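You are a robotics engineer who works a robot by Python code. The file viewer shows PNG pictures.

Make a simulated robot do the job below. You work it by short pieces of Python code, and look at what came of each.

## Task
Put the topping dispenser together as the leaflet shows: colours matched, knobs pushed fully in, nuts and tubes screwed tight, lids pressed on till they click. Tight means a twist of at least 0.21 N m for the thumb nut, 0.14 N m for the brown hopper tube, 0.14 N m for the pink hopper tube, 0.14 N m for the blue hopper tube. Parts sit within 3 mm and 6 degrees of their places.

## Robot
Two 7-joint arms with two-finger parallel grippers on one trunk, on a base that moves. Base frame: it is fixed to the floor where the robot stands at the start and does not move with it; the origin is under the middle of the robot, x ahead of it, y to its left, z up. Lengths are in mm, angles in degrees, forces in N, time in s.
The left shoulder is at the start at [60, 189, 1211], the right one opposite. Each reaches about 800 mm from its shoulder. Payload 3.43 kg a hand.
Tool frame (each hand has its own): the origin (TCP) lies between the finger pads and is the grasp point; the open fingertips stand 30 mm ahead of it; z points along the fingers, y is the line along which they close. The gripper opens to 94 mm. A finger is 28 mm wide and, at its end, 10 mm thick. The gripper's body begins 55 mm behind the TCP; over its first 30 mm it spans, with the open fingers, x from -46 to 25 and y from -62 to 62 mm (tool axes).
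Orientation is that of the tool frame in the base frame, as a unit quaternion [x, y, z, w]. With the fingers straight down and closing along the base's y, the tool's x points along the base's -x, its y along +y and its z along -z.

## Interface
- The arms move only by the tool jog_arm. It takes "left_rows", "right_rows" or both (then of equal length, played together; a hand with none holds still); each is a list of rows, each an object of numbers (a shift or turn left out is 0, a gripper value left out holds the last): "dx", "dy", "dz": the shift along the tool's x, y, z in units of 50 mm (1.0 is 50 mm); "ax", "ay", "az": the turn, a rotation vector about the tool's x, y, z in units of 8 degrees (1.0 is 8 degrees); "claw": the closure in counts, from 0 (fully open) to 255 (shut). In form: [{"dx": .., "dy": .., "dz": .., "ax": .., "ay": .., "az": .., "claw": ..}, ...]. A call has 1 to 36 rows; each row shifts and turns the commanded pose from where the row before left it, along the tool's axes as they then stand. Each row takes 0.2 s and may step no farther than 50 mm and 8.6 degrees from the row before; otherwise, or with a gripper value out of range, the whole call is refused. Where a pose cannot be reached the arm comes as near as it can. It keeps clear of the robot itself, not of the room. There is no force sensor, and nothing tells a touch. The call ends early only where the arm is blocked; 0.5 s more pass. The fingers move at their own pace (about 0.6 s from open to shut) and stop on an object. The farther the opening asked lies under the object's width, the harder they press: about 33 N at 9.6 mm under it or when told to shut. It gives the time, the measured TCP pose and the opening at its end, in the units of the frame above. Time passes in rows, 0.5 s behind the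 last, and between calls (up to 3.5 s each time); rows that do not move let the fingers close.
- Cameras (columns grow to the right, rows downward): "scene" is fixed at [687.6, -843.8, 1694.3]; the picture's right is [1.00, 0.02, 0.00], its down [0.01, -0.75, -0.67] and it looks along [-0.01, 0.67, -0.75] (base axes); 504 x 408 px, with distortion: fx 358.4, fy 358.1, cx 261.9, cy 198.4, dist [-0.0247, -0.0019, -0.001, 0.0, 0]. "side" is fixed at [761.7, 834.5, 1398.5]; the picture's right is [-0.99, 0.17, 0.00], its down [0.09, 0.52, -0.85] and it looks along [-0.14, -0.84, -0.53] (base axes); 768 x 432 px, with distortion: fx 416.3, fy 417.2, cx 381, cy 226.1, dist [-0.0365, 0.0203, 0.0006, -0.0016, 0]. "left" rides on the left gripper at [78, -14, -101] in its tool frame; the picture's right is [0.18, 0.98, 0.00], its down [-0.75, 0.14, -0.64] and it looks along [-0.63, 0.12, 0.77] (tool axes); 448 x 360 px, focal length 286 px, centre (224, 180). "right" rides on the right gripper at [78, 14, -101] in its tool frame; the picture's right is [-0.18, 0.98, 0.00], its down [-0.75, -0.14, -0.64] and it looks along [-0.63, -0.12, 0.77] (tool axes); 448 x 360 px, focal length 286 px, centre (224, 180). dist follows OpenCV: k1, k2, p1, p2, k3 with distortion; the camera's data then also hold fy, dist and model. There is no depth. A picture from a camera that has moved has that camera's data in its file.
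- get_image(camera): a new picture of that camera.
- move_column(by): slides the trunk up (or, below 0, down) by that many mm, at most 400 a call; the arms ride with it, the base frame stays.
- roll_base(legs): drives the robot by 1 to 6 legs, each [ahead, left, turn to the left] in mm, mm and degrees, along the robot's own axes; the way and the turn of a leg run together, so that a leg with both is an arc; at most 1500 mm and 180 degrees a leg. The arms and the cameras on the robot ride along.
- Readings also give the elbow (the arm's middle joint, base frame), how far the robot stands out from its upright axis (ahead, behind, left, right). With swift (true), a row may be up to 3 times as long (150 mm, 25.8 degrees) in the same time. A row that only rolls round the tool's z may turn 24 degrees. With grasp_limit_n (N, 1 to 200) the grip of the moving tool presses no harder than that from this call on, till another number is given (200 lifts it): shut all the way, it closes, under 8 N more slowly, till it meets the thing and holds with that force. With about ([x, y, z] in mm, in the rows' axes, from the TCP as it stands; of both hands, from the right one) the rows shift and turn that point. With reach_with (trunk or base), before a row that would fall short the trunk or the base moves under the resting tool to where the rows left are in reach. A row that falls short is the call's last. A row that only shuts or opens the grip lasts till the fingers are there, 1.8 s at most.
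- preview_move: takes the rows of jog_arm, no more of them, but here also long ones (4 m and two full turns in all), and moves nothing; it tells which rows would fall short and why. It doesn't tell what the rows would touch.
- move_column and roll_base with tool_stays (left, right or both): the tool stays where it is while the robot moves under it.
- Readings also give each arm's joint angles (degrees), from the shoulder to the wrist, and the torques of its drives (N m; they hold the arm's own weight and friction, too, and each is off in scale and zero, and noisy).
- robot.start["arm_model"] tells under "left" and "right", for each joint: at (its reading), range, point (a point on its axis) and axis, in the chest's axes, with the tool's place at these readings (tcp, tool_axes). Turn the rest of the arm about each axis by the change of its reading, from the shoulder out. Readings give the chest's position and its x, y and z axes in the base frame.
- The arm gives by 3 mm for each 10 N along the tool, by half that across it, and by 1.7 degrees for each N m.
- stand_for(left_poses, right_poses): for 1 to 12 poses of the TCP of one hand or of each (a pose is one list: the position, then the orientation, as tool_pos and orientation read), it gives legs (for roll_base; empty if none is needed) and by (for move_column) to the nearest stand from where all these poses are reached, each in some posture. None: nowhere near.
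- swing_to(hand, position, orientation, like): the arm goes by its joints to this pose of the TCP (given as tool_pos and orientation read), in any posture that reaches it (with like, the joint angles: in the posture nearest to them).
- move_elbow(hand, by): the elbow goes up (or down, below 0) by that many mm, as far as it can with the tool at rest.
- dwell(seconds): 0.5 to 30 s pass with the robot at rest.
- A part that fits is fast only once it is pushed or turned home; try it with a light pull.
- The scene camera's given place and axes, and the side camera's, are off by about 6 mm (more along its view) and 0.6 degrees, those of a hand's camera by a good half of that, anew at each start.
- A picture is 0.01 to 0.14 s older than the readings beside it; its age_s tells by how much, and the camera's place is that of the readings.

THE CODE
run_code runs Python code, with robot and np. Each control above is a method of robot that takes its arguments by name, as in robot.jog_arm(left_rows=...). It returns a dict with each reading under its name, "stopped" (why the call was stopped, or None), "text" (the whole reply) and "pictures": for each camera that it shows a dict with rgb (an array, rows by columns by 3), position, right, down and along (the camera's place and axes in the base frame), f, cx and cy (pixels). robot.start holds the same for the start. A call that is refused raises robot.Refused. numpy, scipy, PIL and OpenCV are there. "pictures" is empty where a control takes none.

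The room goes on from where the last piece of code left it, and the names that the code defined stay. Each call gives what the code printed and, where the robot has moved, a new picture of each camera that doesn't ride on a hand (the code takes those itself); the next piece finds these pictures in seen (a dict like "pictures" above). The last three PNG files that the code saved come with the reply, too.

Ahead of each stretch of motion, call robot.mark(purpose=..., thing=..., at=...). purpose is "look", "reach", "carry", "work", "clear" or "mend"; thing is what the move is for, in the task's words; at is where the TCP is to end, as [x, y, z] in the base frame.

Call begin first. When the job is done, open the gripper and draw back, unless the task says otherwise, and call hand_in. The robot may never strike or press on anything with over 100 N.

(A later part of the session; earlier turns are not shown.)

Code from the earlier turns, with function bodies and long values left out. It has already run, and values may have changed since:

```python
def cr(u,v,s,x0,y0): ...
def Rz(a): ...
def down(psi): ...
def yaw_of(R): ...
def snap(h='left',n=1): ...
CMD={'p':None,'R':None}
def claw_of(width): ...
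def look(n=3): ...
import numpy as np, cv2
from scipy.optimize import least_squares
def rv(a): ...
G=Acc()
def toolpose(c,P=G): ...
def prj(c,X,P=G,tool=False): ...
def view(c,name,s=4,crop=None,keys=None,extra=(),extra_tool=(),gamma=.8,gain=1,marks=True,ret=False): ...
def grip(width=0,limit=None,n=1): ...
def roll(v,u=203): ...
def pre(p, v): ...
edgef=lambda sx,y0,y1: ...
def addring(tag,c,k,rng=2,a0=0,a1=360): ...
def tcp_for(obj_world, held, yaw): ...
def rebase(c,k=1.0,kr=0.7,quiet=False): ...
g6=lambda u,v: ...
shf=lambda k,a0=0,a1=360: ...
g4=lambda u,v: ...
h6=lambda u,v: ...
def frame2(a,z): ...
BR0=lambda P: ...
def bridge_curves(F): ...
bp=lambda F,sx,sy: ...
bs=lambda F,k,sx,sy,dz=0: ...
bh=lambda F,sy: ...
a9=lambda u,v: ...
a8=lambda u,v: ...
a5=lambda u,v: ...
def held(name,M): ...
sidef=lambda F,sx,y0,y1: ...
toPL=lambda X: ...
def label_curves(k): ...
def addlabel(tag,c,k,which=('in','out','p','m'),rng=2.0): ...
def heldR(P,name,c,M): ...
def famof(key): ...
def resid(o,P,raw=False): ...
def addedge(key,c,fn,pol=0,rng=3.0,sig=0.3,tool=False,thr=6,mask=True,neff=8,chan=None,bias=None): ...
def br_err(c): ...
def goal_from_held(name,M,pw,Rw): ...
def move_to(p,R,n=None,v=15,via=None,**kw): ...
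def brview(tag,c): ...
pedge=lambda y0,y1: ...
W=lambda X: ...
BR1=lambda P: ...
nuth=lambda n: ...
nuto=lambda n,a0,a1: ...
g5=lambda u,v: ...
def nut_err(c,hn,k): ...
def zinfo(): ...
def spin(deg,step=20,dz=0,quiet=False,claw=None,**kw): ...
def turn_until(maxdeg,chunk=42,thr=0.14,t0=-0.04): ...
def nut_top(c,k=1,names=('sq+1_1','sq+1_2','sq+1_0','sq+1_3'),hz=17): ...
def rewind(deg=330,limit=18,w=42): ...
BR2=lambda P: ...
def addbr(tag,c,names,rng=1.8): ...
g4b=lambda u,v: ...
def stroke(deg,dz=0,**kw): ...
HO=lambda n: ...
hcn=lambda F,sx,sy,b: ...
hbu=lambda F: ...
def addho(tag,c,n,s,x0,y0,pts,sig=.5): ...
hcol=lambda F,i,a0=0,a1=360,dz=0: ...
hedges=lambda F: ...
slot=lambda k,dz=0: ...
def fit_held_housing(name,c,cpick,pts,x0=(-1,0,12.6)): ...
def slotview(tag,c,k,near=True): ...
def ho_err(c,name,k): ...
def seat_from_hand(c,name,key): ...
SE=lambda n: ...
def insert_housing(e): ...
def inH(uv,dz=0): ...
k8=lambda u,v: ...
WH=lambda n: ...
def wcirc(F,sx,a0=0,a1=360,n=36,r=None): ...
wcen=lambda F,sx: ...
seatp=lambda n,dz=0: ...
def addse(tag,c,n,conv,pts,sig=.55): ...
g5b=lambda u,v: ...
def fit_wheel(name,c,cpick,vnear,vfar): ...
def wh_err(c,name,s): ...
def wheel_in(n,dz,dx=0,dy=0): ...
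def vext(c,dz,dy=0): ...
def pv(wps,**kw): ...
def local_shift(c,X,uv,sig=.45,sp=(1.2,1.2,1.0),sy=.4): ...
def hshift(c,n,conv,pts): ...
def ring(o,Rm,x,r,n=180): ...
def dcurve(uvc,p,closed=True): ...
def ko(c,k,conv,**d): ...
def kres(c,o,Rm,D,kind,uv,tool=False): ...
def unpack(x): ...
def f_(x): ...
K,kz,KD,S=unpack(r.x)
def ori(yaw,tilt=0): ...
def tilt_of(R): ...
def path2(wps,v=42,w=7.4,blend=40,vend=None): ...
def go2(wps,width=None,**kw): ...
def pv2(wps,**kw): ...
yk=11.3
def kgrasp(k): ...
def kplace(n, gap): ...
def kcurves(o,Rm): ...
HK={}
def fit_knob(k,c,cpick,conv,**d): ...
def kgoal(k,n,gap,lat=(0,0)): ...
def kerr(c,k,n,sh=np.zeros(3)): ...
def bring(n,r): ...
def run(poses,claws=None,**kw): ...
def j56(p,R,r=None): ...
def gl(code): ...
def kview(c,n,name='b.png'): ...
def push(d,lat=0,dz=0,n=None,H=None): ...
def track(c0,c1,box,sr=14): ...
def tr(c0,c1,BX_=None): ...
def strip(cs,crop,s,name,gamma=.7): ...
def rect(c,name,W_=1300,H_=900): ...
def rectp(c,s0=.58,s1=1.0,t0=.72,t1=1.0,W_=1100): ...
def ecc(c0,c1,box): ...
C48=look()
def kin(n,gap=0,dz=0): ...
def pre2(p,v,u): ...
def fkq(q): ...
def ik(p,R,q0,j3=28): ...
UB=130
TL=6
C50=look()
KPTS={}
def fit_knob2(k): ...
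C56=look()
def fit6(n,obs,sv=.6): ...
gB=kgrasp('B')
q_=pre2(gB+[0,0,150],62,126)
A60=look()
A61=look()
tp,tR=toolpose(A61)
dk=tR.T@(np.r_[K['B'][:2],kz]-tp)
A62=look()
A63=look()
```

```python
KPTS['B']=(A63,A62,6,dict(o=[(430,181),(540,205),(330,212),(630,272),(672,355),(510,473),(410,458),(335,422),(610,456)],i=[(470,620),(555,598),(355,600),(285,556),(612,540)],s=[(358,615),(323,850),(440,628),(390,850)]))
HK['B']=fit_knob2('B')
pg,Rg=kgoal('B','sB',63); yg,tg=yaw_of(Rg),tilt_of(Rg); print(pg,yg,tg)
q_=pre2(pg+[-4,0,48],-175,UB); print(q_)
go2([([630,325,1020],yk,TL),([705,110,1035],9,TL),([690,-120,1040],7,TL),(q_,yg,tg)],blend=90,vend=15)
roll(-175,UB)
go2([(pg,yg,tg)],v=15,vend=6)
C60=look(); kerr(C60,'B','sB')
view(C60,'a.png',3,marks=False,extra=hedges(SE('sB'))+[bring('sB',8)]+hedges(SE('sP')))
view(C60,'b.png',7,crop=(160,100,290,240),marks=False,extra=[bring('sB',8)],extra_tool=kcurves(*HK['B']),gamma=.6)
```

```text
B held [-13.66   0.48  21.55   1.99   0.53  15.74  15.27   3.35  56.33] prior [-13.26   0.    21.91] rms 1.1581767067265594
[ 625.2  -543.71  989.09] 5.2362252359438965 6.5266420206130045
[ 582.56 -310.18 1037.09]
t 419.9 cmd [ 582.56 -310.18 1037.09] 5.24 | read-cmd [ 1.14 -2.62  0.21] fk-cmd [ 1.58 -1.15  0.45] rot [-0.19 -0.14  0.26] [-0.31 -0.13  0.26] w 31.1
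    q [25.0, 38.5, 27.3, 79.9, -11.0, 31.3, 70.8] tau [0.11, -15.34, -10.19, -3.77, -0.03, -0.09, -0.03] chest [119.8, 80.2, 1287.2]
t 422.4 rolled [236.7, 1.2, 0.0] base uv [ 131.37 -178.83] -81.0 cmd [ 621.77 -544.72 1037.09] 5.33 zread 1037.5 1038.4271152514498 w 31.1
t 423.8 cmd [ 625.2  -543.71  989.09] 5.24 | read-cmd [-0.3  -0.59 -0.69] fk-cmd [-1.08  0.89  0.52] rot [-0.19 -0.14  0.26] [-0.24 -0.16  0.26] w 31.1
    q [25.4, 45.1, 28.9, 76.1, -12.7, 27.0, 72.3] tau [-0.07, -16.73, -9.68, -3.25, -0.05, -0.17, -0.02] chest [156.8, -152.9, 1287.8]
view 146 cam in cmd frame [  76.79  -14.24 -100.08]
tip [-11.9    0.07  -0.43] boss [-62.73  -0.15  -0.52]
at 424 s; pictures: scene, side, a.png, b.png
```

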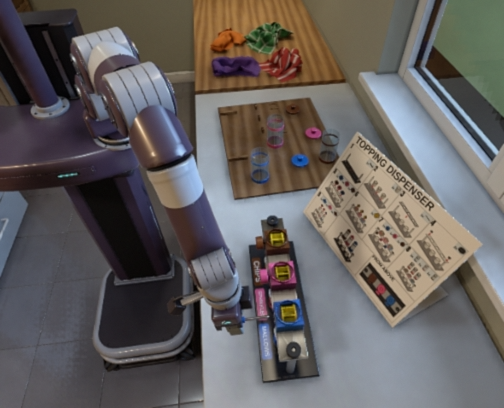

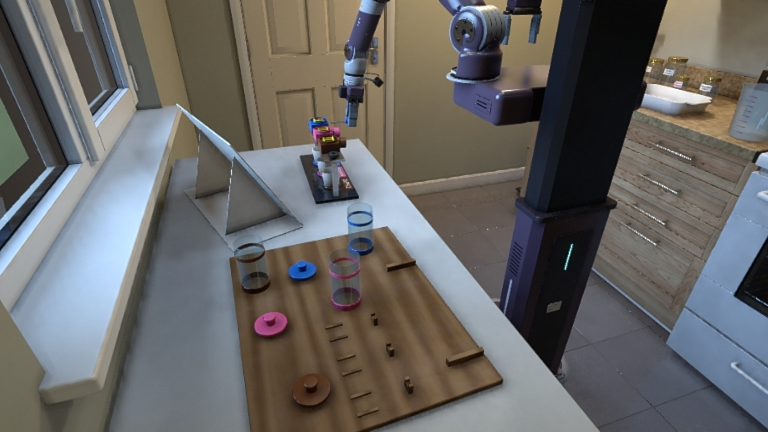

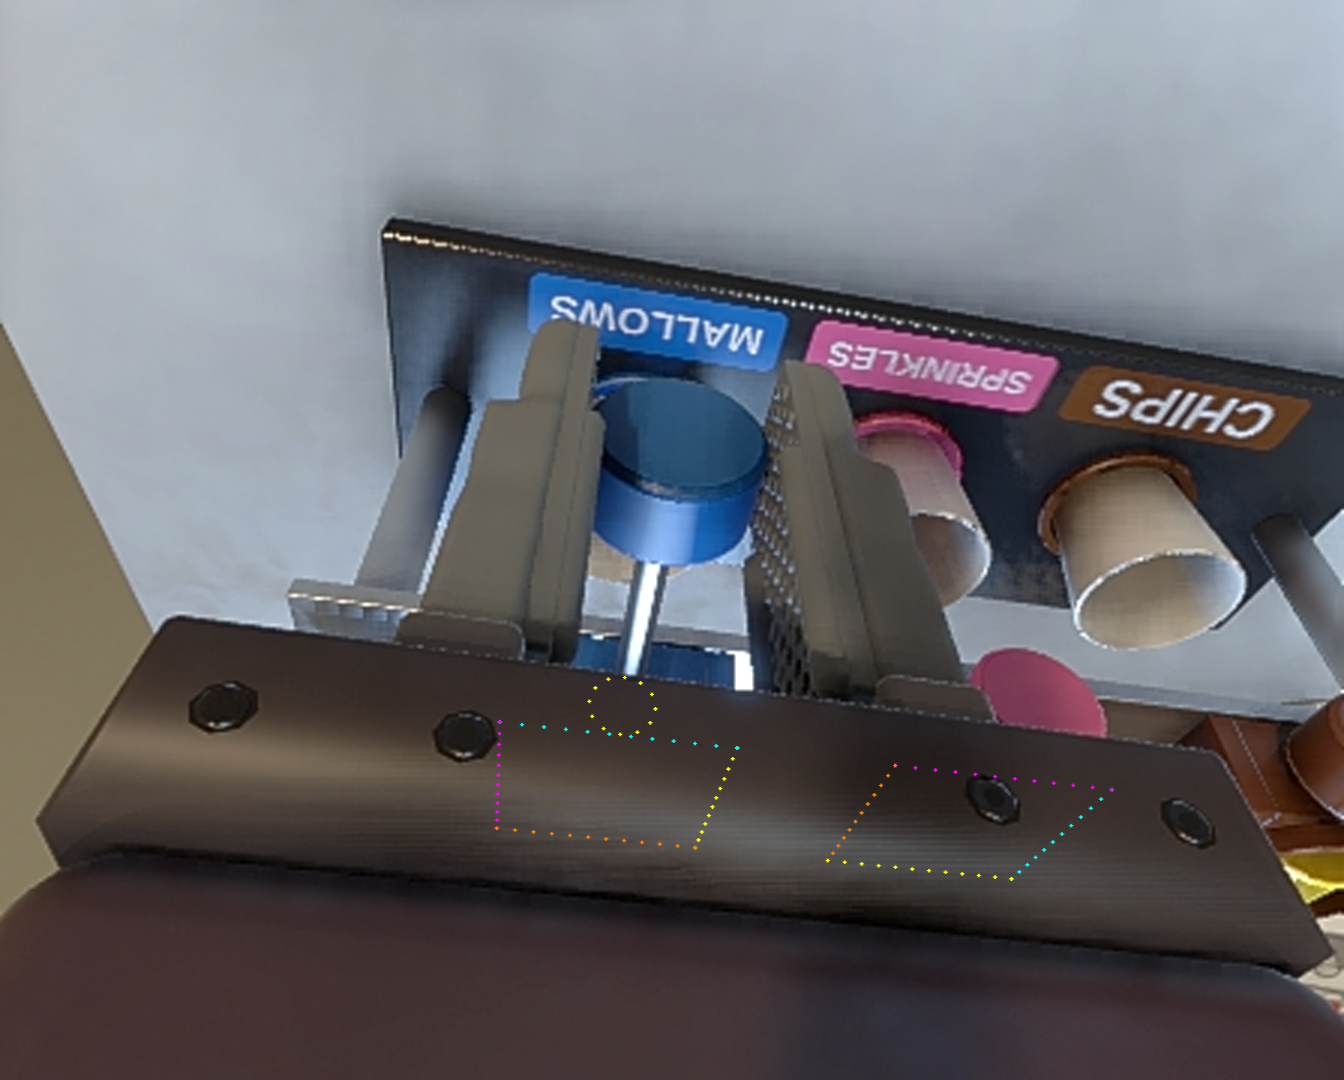

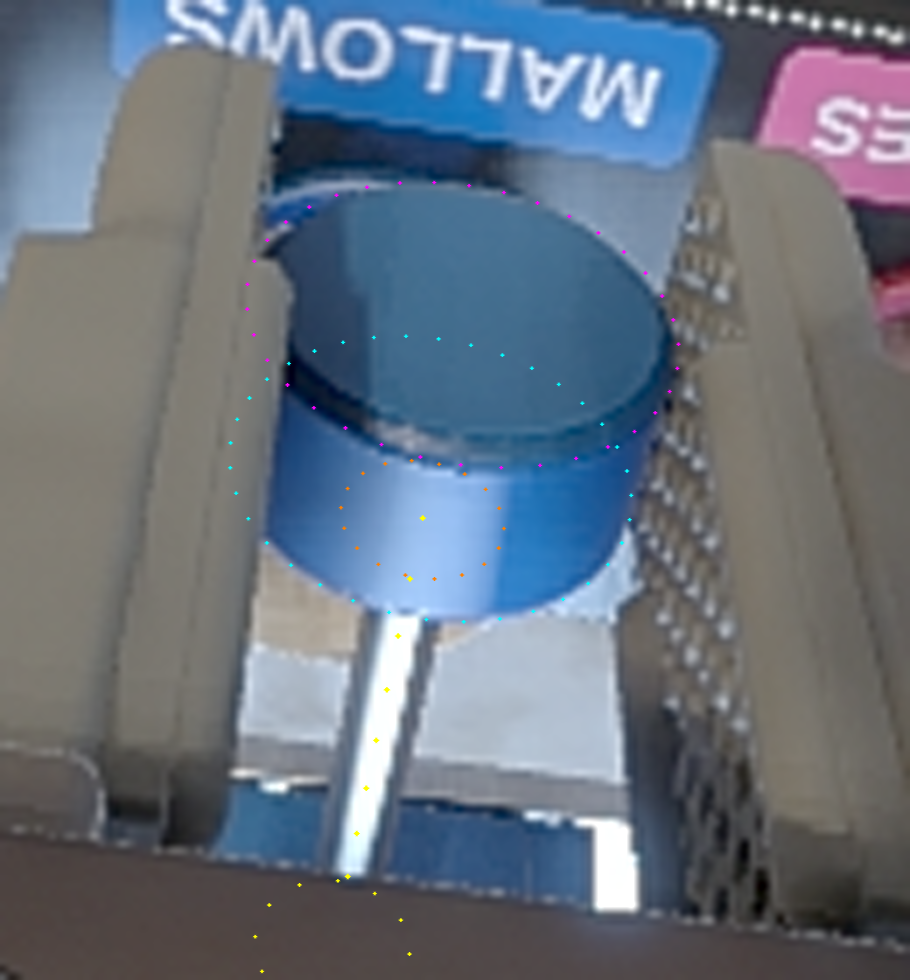

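```python
Hm=Rz(G['sB'][2])
print(prj(C60,np.array([hcn(SE('sB'),-1,1,1)(G)])),cr(594,822,7,160,100))
robot.mark(purpose='work',thing='blue knob pushed into the blue housing',at=[float(x) for x in kgoal('B','sB',0)[0]])
r=push(14,0,.2,n=4)
C61=look(); kerr(C61,'B','sB')
view(C61,'b.png',10,crop=(165,175,255,240),marks=False,extra=hedges(SE('sB'))+[bring('sB',8),bring('sB',4.1)],gamma=.6)
```

```text
[[244.41 217.44]] (244.42857142857144, 217.0)
t 424.9 dev [-0.28  0.81 -0.02] tau [-0.06, -16.97, -9.61, -3.09, -0.08, -0.18, -0.01] q5 -12.0 w 31.1
view 147 cam in cmd frame [ 76.1  -14.37 -99.9 ]
tip [ 2.65  0.24 -0.19] boss [-48.17   0.02  -0.29]
at 425 s; pictures: scene, side, b.png
```

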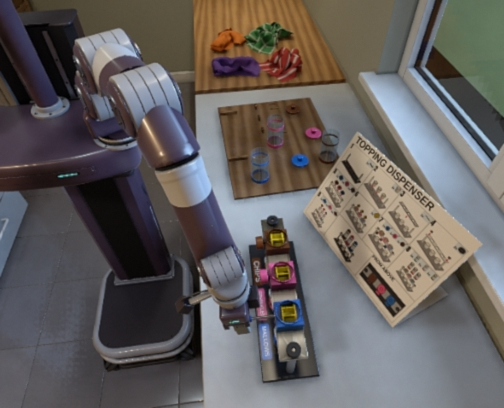

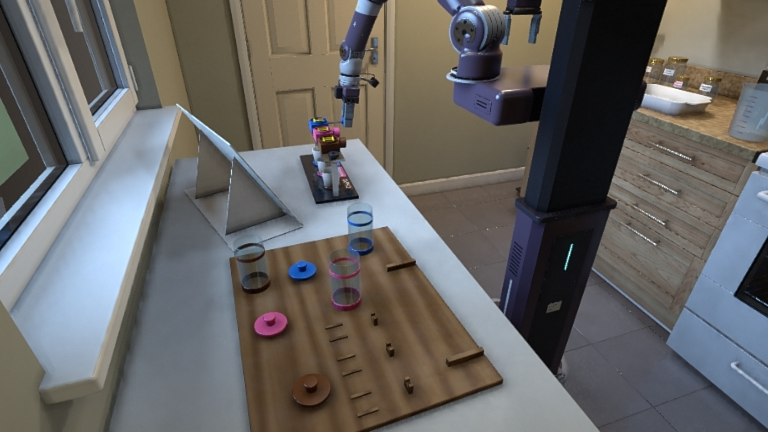

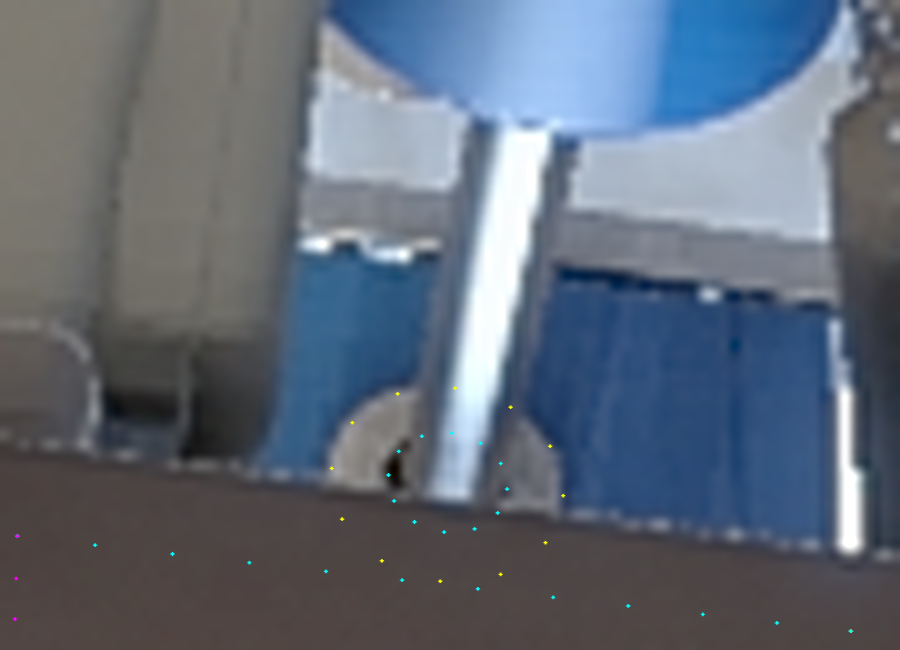

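```python
p0=CMD['p'].copy()
r=move_to(p0+Hm@np.array([21,-.5,.2]),CMD['R'],v=7,via=[p0+Hm@np.array([2,-.5,.2])])
C62=look(); kerr(C62,'B','sB'); kview(C62,'sB','a.png')
assert abs(r['left_joint torques'][0])<.9
r=push(24,n=6); C63=look(); tip,boss=kerr(C63,'B','sB')
assert abs(r['left_joint torques'][0])<1.2
r=push(-boss[0]+3.8,n=4); C64=look(); kerr(C64,'B','sB')
if r['left_joint torques'][0]<1.3:
    r=push(2,n=2); C64=look(); kerr(C64,'B','sB')
kview(C64,'sB')
```

```text
t 426.3 cmd [ 659.99 -539.81  989.49] 5.24 | read-cmd [ 1.01 -1.19 -0.49] fk-cmd [0.1  1.03 1.5 ] rot [-0.19 -0.14  0.26] [-0.25 -0.1   0.24] w 31.1
    q [29.4, 48.2, 26.4, 72.3, -11.0, 29.7, 66.5] tau [-0.19, -17.39, -9.94, -3.37, -0.06, -0.14, 0.01] chest [157.2, -153.0, 1287.8]
view 148 cam in cmd frame [  75.57  -13.85 -100.55]
tip [24.26 -0.71  0.42] boss [-26.57  -0.89   0.36]
t 427.8 dev [-1.13  0.52  0.42] tau [0.02, -17.78, -10.3, -3.74, -0.12, -0.2, 0.01] q5 -10.0 w 31.1
view 149 cam in cmd frame [  76.21  -14.21 -101.53]
tip [46.85 -0.38  0.68] boss [-3.98 -0.55  0.69]
t 428.9 dev [-2.1   0.53  0.55] tau [2.73, -18.0, -11.47, -5.04, -0.78, -0.69, -0.04] q5 -9.2 w 31.0
view 150 cam in cmd frame [  78.58  -14.26 -102.2 ]
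tip [52.82 -0.19  0.66] boss [ 1.99 -0.35  0.88]
at 429 s; pictures: scene, side, a.png, b.png
```

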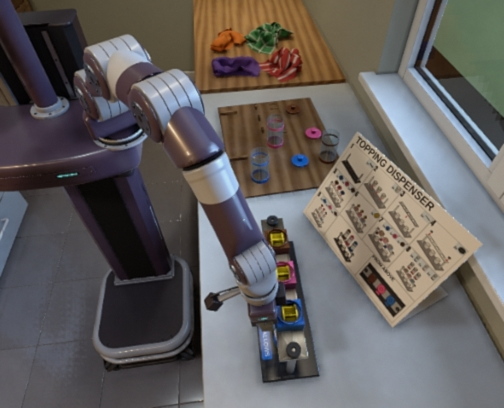

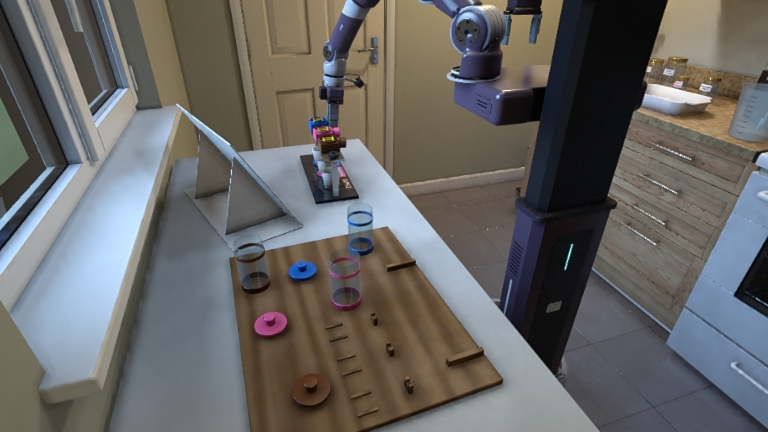

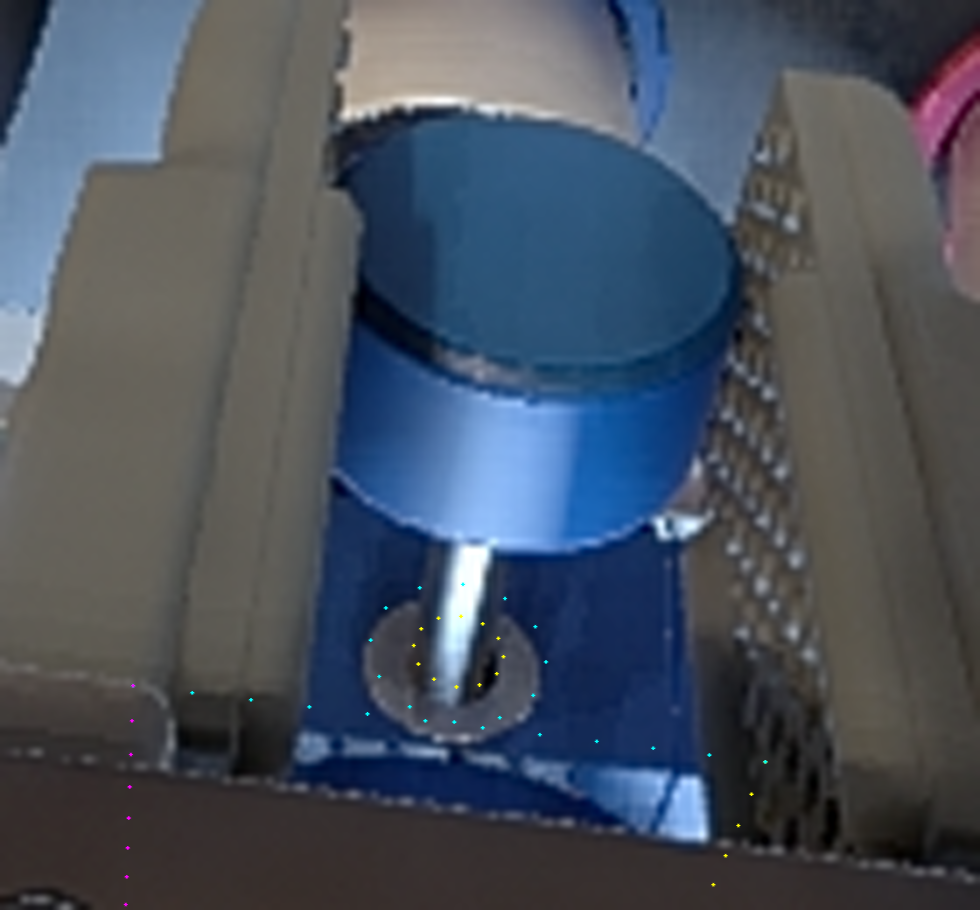

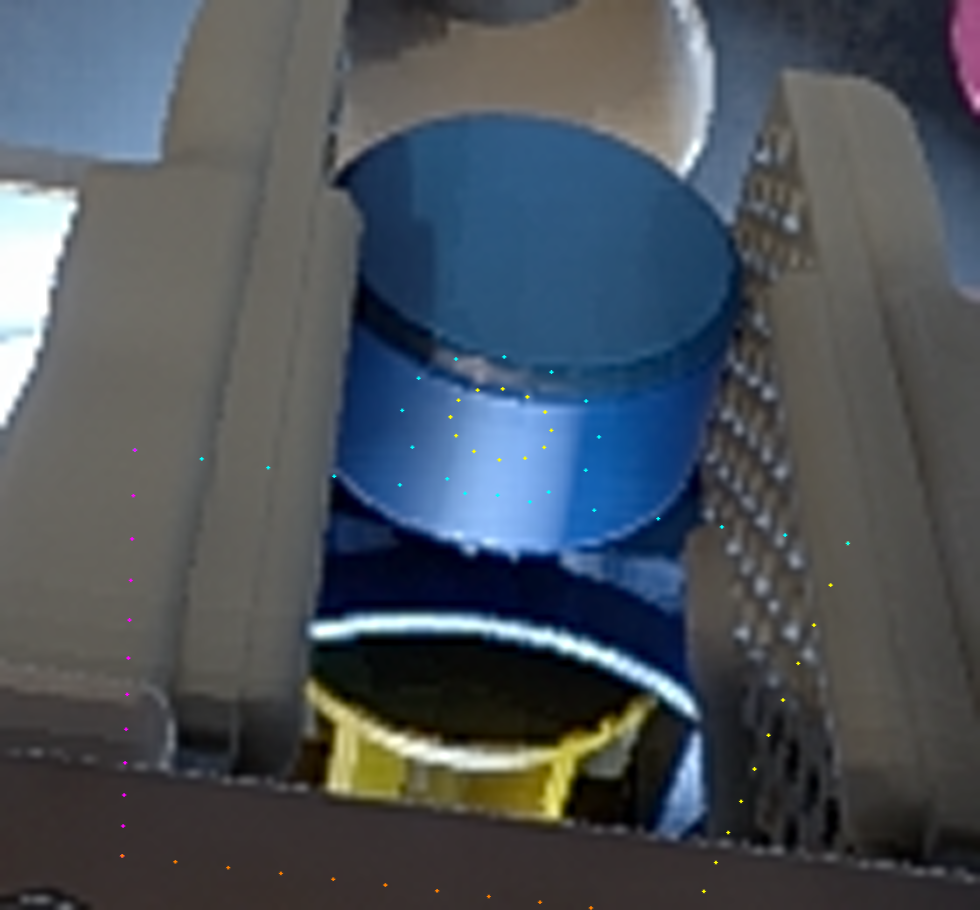

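```python
pt=CMD['p']+Hm@np.array([-25,8,45])
robot.mark(purpose='clear',thing='blue knob',at=[float(x) for x in pt])
run([(CMD['p']-Hm[:,0]*1.2,CMD['R'])],[claw_of(50)],check=False); C65=look()
move_to(pt,ori(5.2,4),v=20)
C66=look()
view(C65,'a.png',7,crop=(150,110,290,240),marks=False,extra=hedges(SE('sB'))+kin('sB')[:2],gamma=.6)
view(C66,'b.png',3,marks=False,extra=hedges(SE('sB'))+kin('sB')[:2]+hedges(SE('sP'))+kin('sP')[:2])
S6=snap('scene',12); view(S6,'c.png',8,crop=(235,215,325,345),marks=False,gamma=.7)
```

```text
t 429.7 cmd [ 690.32 -535.96  989.49] 5.24 | read-cmd [ 0.08 -1.24  0.71] fk-cmd [0.58 0.29 1.43] rot [-0.07 -0.25  0.27] [-0.12 -0.21  0.28] w 49.8
    q [32.5, 51.4, 24.2, 68.5, -10.1, 32.2, 62.4] tau [-0.39, -17.72, -9.92, -3.34, -0.08, -0.2, 0.0] chest [158.1, -154.5, 1288.3]
view 151 cam in cmd frame [  76.32  -14.83 -101.34]
t 431.0 cmd [ 665.71 -531.02 1034.49] 5.20 | read-cmd [0.39 1.32 1.01] fk-cmd [0.09 0.01 2.52] rot [-0.08 -0.14  0.42] [-0.27 -0.17  0.27] w 49.8
    q [31.5, 42.3, 24.8, 75.6, -5.7, 34.8, 59.6] tau [-0.31, -15.88, -10.14, -3.88, 0.02, -0.02, -0.01] chest [158.2, -154.4, 1288.3]
view 152 cam in cmd frame [  76.02  -14.22 -101.86]
at 431 s; pictures: scene, side, a.png, b.png, c.png
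```

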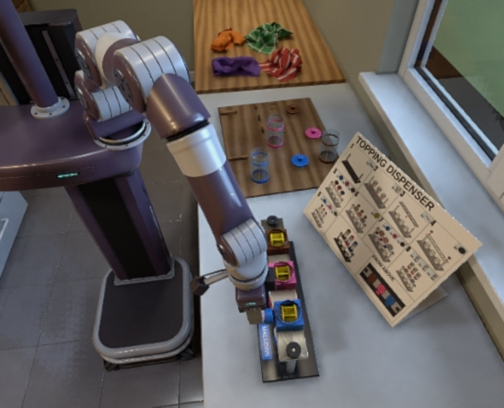

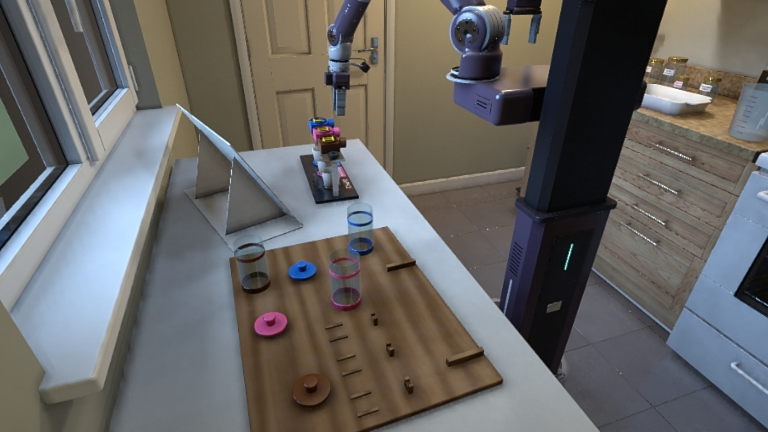

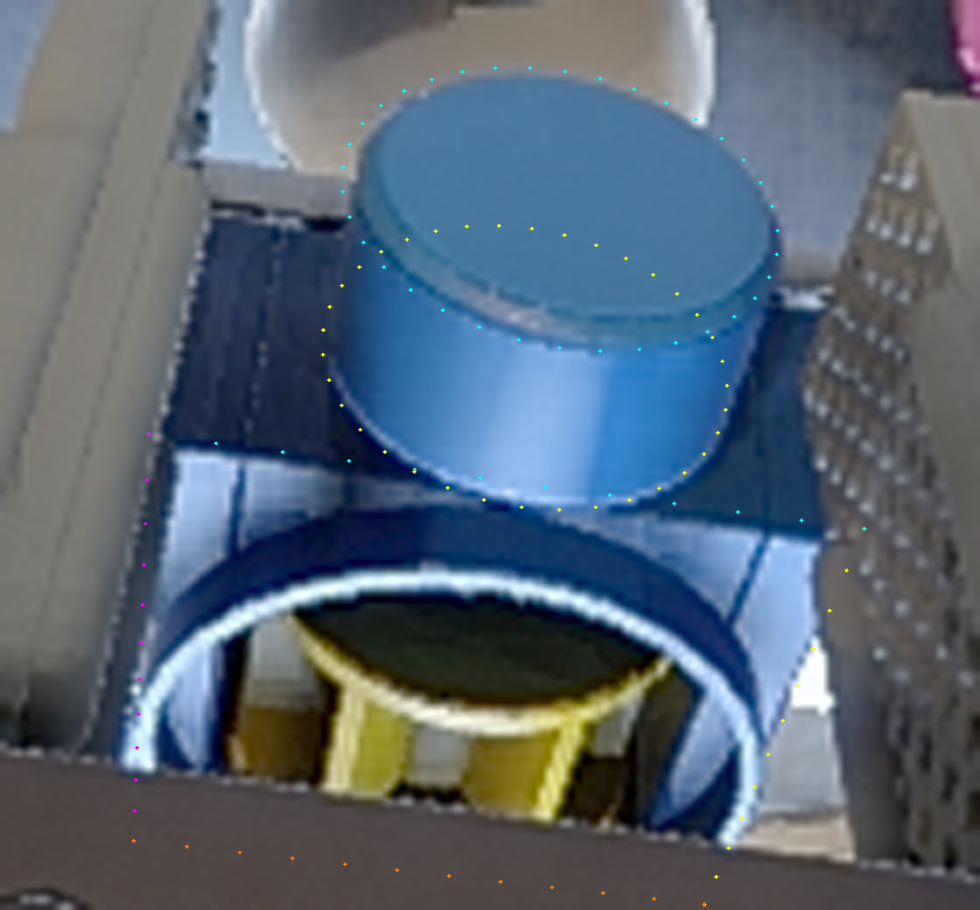

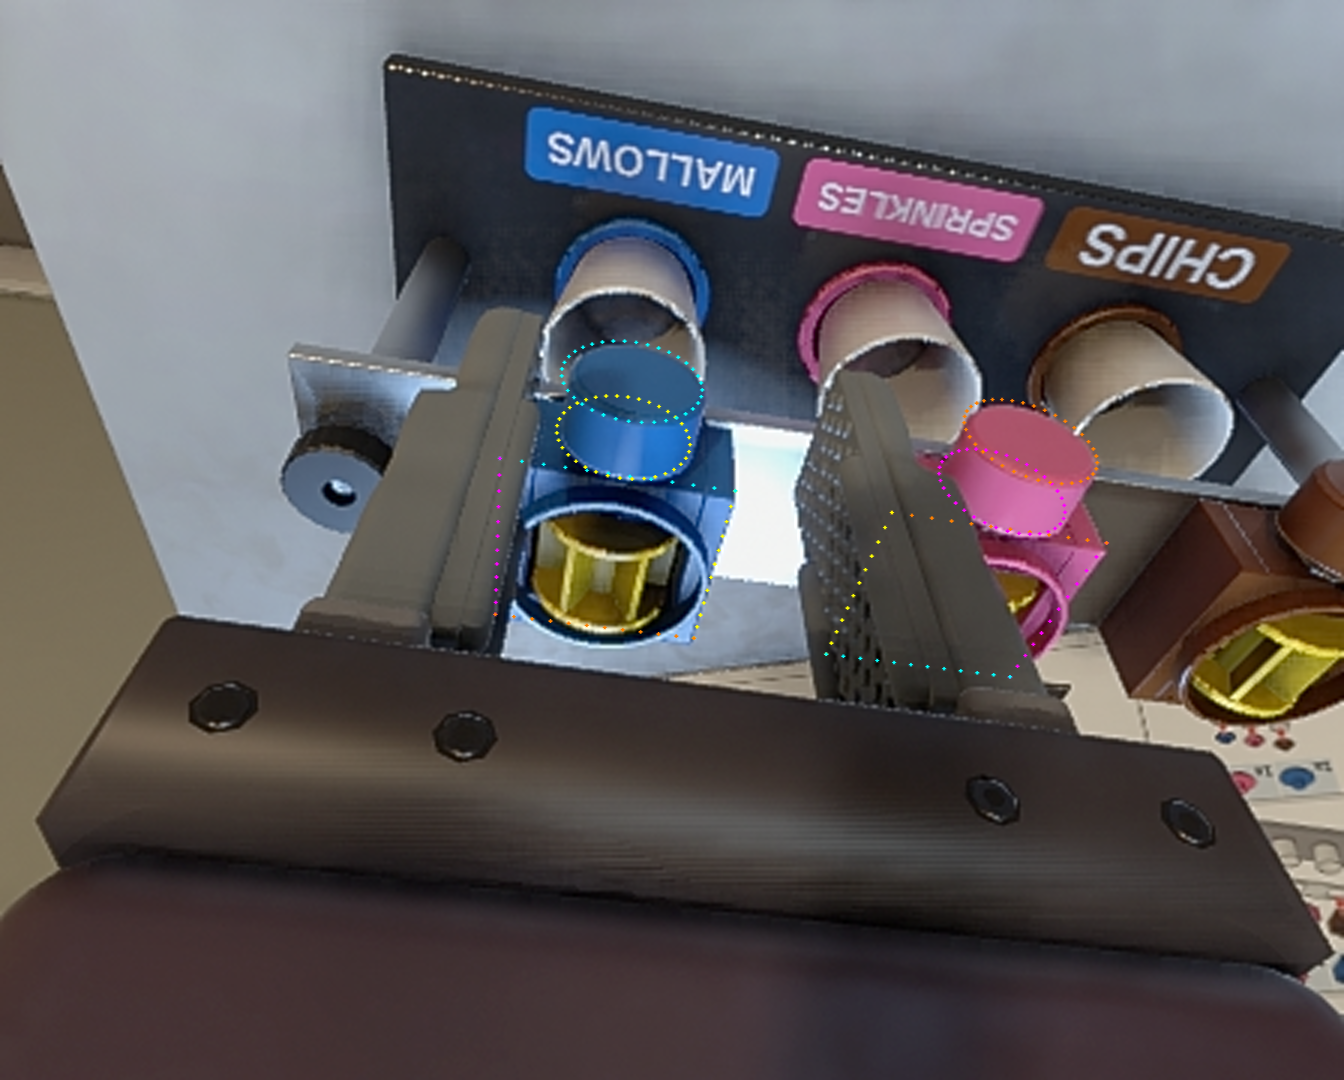

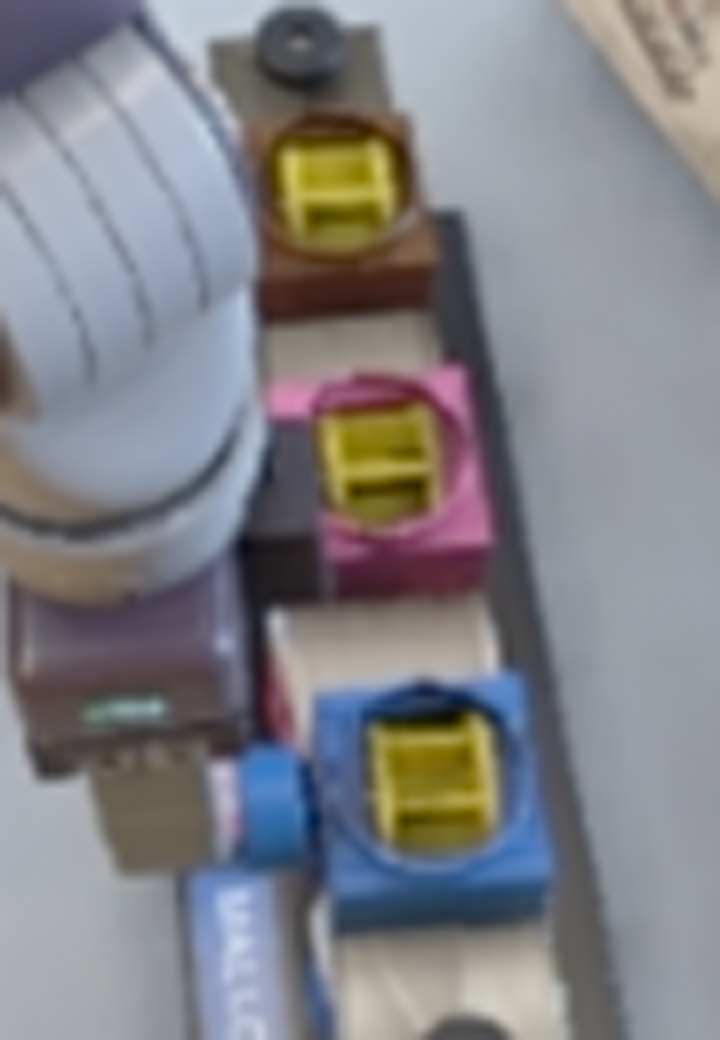

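```python
TB={'B':np.array([668,15.]),'P':np.array([721,197.]),'C':np.array([907,114.])}
print(j56(np.r_[seatp('sB')[:2],1095],down(0)))
robot.mark(purpose='reach',thing='blue hopper tube',at=[668.,15.,928.])
wp=[([675,-450,1052],20,2),([690,-200,1045],75,0),([668,15,1020],123,0),([668,15,985],123,0)]
print(pv2(wp,blend=60))
go2(wp,width=82,blend=60,vend=10)
T1=look()
def tcirc(xy,z,r=30,n=48): return np.array([[xy[0]+r*np.cos(a),xy[1]+r*np.sin(a),z] for a in np.linspace(0,2*np.pi,n,endpoint=False)])
view(T1,'a.png',3,marks=False,extra=[tcirc(TB['B'],938),tcirc(TB['B'],830)])
```

```text
j1 38.9 radius 517 wrist z 112 lean out -0.0 lean along 0.1
(19, 'every row is in reach')
t 436.1 cmd [668.  15. 985.] 123.00 | read-cmd [-1.7 -1.8 -1.4] fk-cmd [-0.69  0.09  0.36] rot [-0.37 -0.19  0.03] [-0.32 -0.35  0.03] w 81.9
    q [113.2, 34.8, 36.7, 90.4, 1.3, 17.9, 89.6] tau [-0.17, -14.26, -8.68, -2.14, 0.09, -0.12, -0.03] chest [158.3, -151.8, 1289.0]
view 154 cam in cmd frame [ 76.68 -14.71 -99.3 ]
at 436 s; pictures: scene, side, a.png
```

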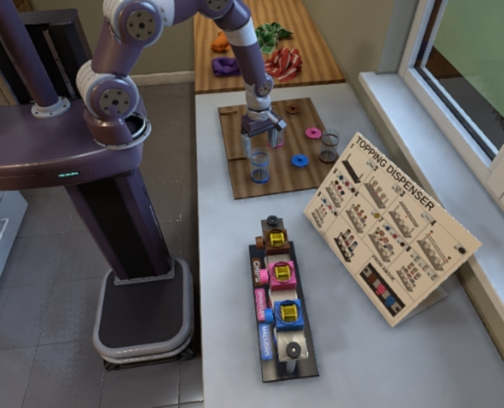

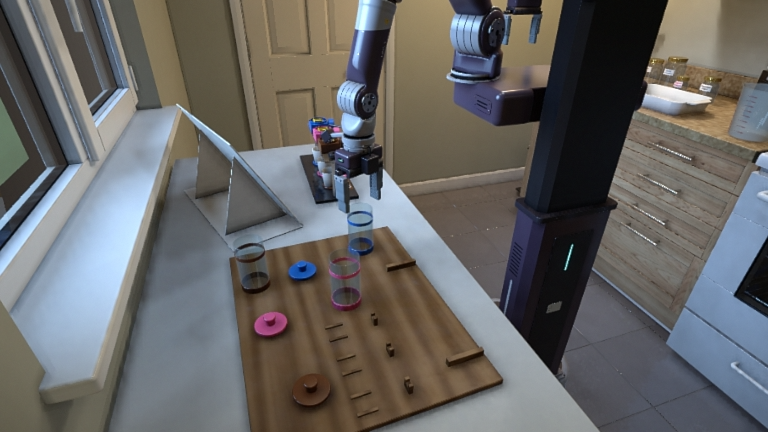

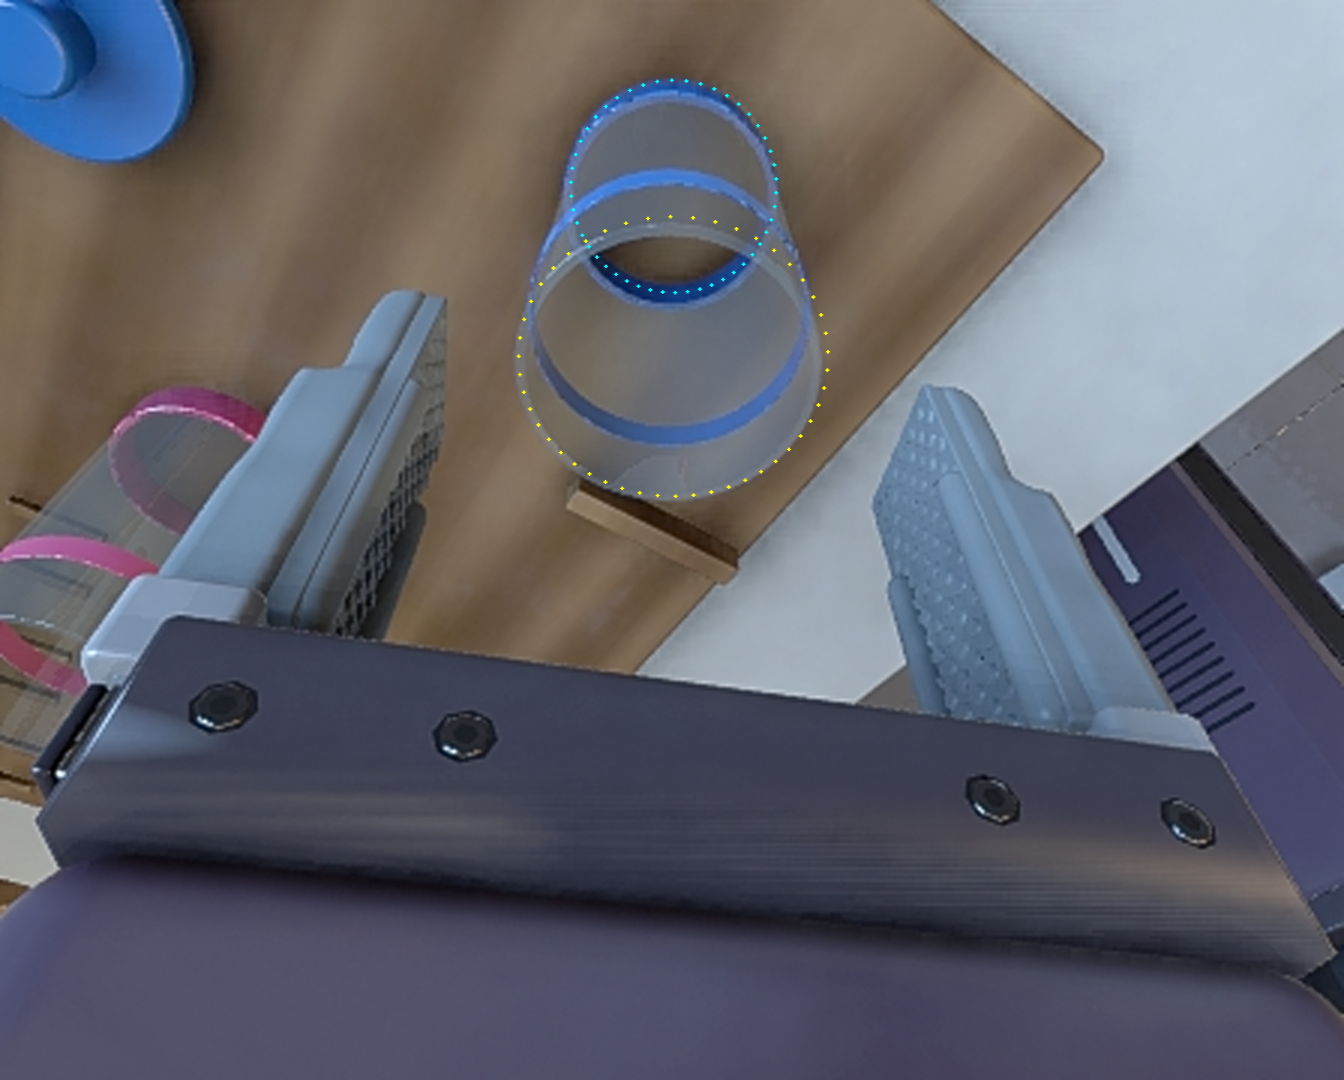

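```python
view(T1,'a.png',8,crop=(160,18,290,175),marks=False,gamma=.8)
```

```text
at 436 s; pictures: a.png
```

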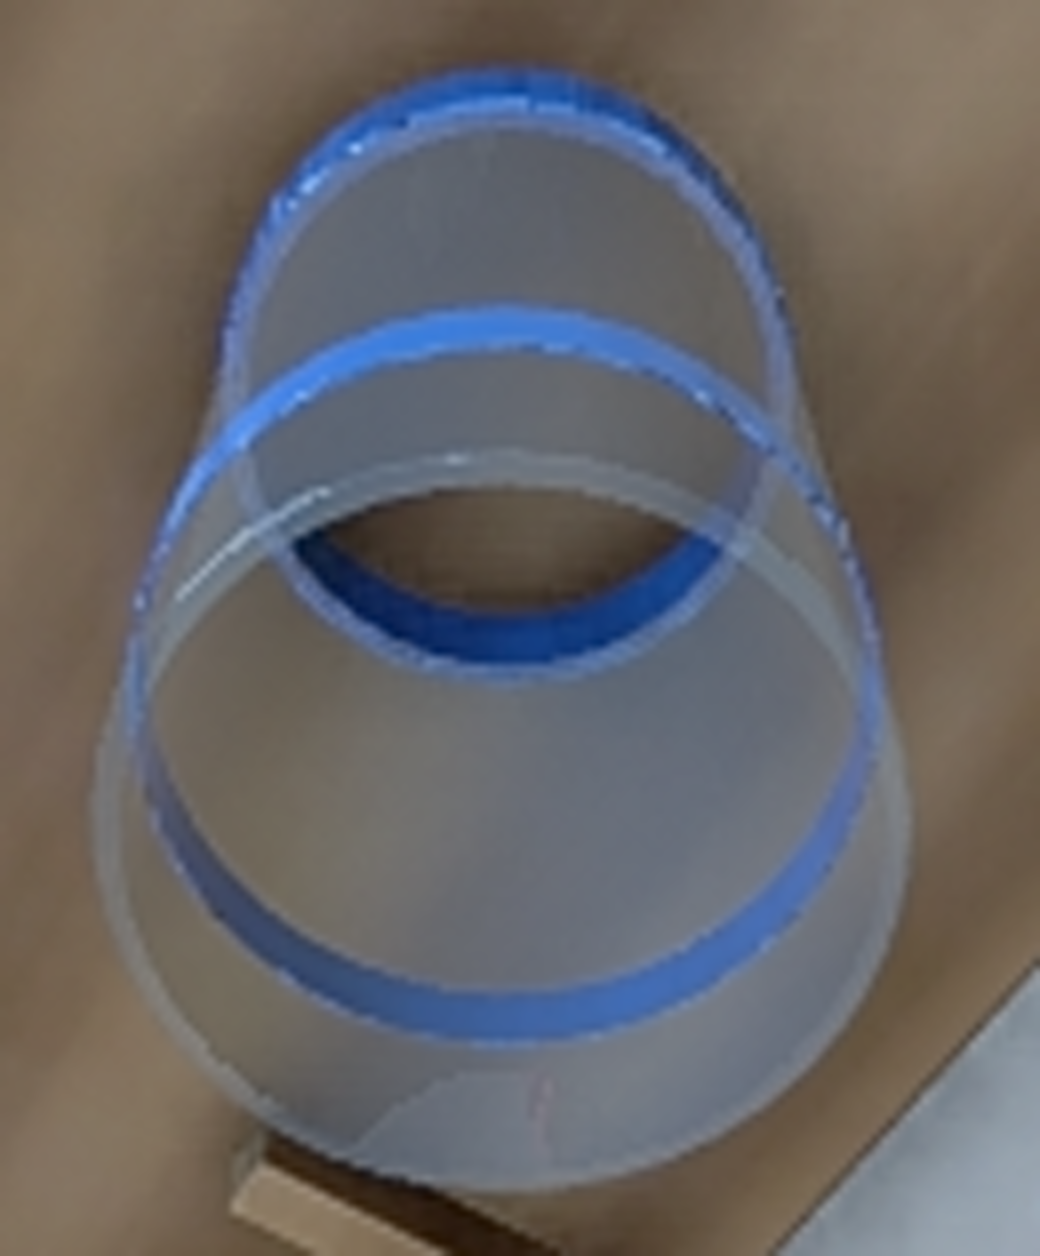

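```python
TN=['H','Ro','Ri','z1','z2','Rb','Rf','Rfi','hf']
TD=dict(H=108,Ro=29.8,Ri=27.8,z1=82,z2=88,Rb=30,Rf=30.2,Rfi=27.5,hf=10)
def tcs(D): return dict(to=(D['H'],D['Ro']),ti=(D['H'],D['Ri']),bl=(D['z1'],D['Rb']),bu=(D['z2'],D['Rb']),fo=(0,D['Rf']),fi=(0,D['Rfi']),ft=(D['hf'],D['Rf']),fti=(D['hf'],D['Rfi']))
def hring(o,Rm,z,r,n=180):
    t=np.linspace(0,2*np.pi,n,endpoint=False); return o+np.stack([r*np.cos(t),r*np.sin(t),np.full(n,z)],1)@Rm.T
def tres(c,o,Rm,D,conv,pts,tool=False):
    r=[]; cs=tcs(D)
    for k,ps in pts.items():
        uv=prj(c,hring(o,Rm,*cs[k]),tool=tool); r+=[dcurve(uv,np.array(conv(*p),float)) for p in ps]
    return np.array(r)
P1=dict(to=[(505,450),(90,820),(912,830),(505,1193),(200,1075),(800,1085)],ti=[(505,487),(122,820),(884,830)],bl=[(510,303),(330,350),(690,360),(510,990),(300,930),(720,925)],bu=[(510,345),(510,1046),(300,985),(720,985)],
 fo=[(510,66),(340,125),(690,135),(260,235),(770,260)],fi=[(510,612),(400,582),(620,588)],ft=[(505,686),(380,655),(630,655),(510,100)],fti=[(510,128),(505,664)])
cv1=lambda u,v:cr(u,v,8,160,18)
def f_(x):
    D=dict(zip(TN,x[5:])); return np.r_[tres(T1,np.r_[x[:2],x[2]],rv([x[3],x[4],0]),D,cv1,P1)/.35,(x[2]-830.3)/.7,x[3:5]/.15,(x[5:]-[TD[k] for k in TN])/3]
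r=least_squares(f_,np.r_[668,15,830.3,0,0,[TD[k] for k in TN]]); TD=dict(zip(TN,r.x[5:])); TB['B']=r.x[:2]
print(r.x[:5],{k:round(v,2) for k,v in TD.items()},np.sqrt((r.fun**2).mean())); print(r.fun.round(1))
tp,tR=toolpose(T1); print(tp, tR.T@(np.r_[TB['B'],830.3+TD['H']]-tp),tR[:,2])
```

```text
[668.8   15.14 830.36  -0.09   0.08] {'H': np.float64(110.9), 'Ro': np.float64(29.53), 'Ri': np.float64(27.27), 'z1': np.float64(80.17), 'z2': np.float64(89.19), 'Rb': np.float64(29.55), 'Rf': np.float64(29.92), 'Rfi': np.float64(27.36), 'hf': np.float64(14.45)} 0.597710520403493
[ 0.5 -0.1 -1.2 -0.3  0.3  0.9 -0.1 -0.1  0.2  1.4 -0.2 -1.3 -0.3  0.2  0.2 -0.   0.2 -0.9  0.7  0.   0.5  0.4 -0.4  0.1  0.1 -1.   0.8  0.3  0.5 -1.  -0.4 -0.   0.2
  0.1 -0.6  0.5  1.  -0.1 -0.2 -0.6  0.4 -0.2 -0.1 -0.   1.5]
[667.35  14.68 983.49] [ 0.09 -1.47 42.29] [ 0.   -0.01 -1.  ]
at 436 s; pictures: none, as the robot has not moved
```

```python
rebase(T1,.9,.8)
go2([(np.r_[TB['B'],930],123,0)],v=20,vend=6)
T2=look(); tp,tR=toolpose(T2); print(tp,tR[:,2]*1000)
def tmodel(o,Rm=np.eye(3),ks=('to','bl','fo','fi'),n=40): cs=tcs(TD); return [hring(o,Rm,*cs[k],n) for k in ks]
view(T2,'a.png',6,crop=(140,30,300,240),marks=False,extra=tmodel(np.r_[TB['B'],830.36]))
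```

```text
rebase [-0.65 -0.32 -1.51] [-0.36 -0.22  0.01]
t 437.5 cmd [668.8   15.14 930.  ] 123.00 | read-cmd [ 0.   -0.04  0.  ] fk-cmd [-0.94 -0.37  0.71] rot [0.   0.   0.03] [-0.09  0.03  0.09] w 81.9
    q [112.9, 44.1, 38.0, 84.2, 0.0, 13.7, 91.2] tau [0.15, -14.93, -8.46, -1.92, 0.12, -0.16, -0.07] chest [158.3, -151.8, 1289.0]
view 155 cam in cmd frame [ 77.09 -16.   -99.8 ]
[669.11  15.8  929.55] [   -0.56    -0.36 -1000.  ]
at 438 s; pictures: scene, side, a.png
```

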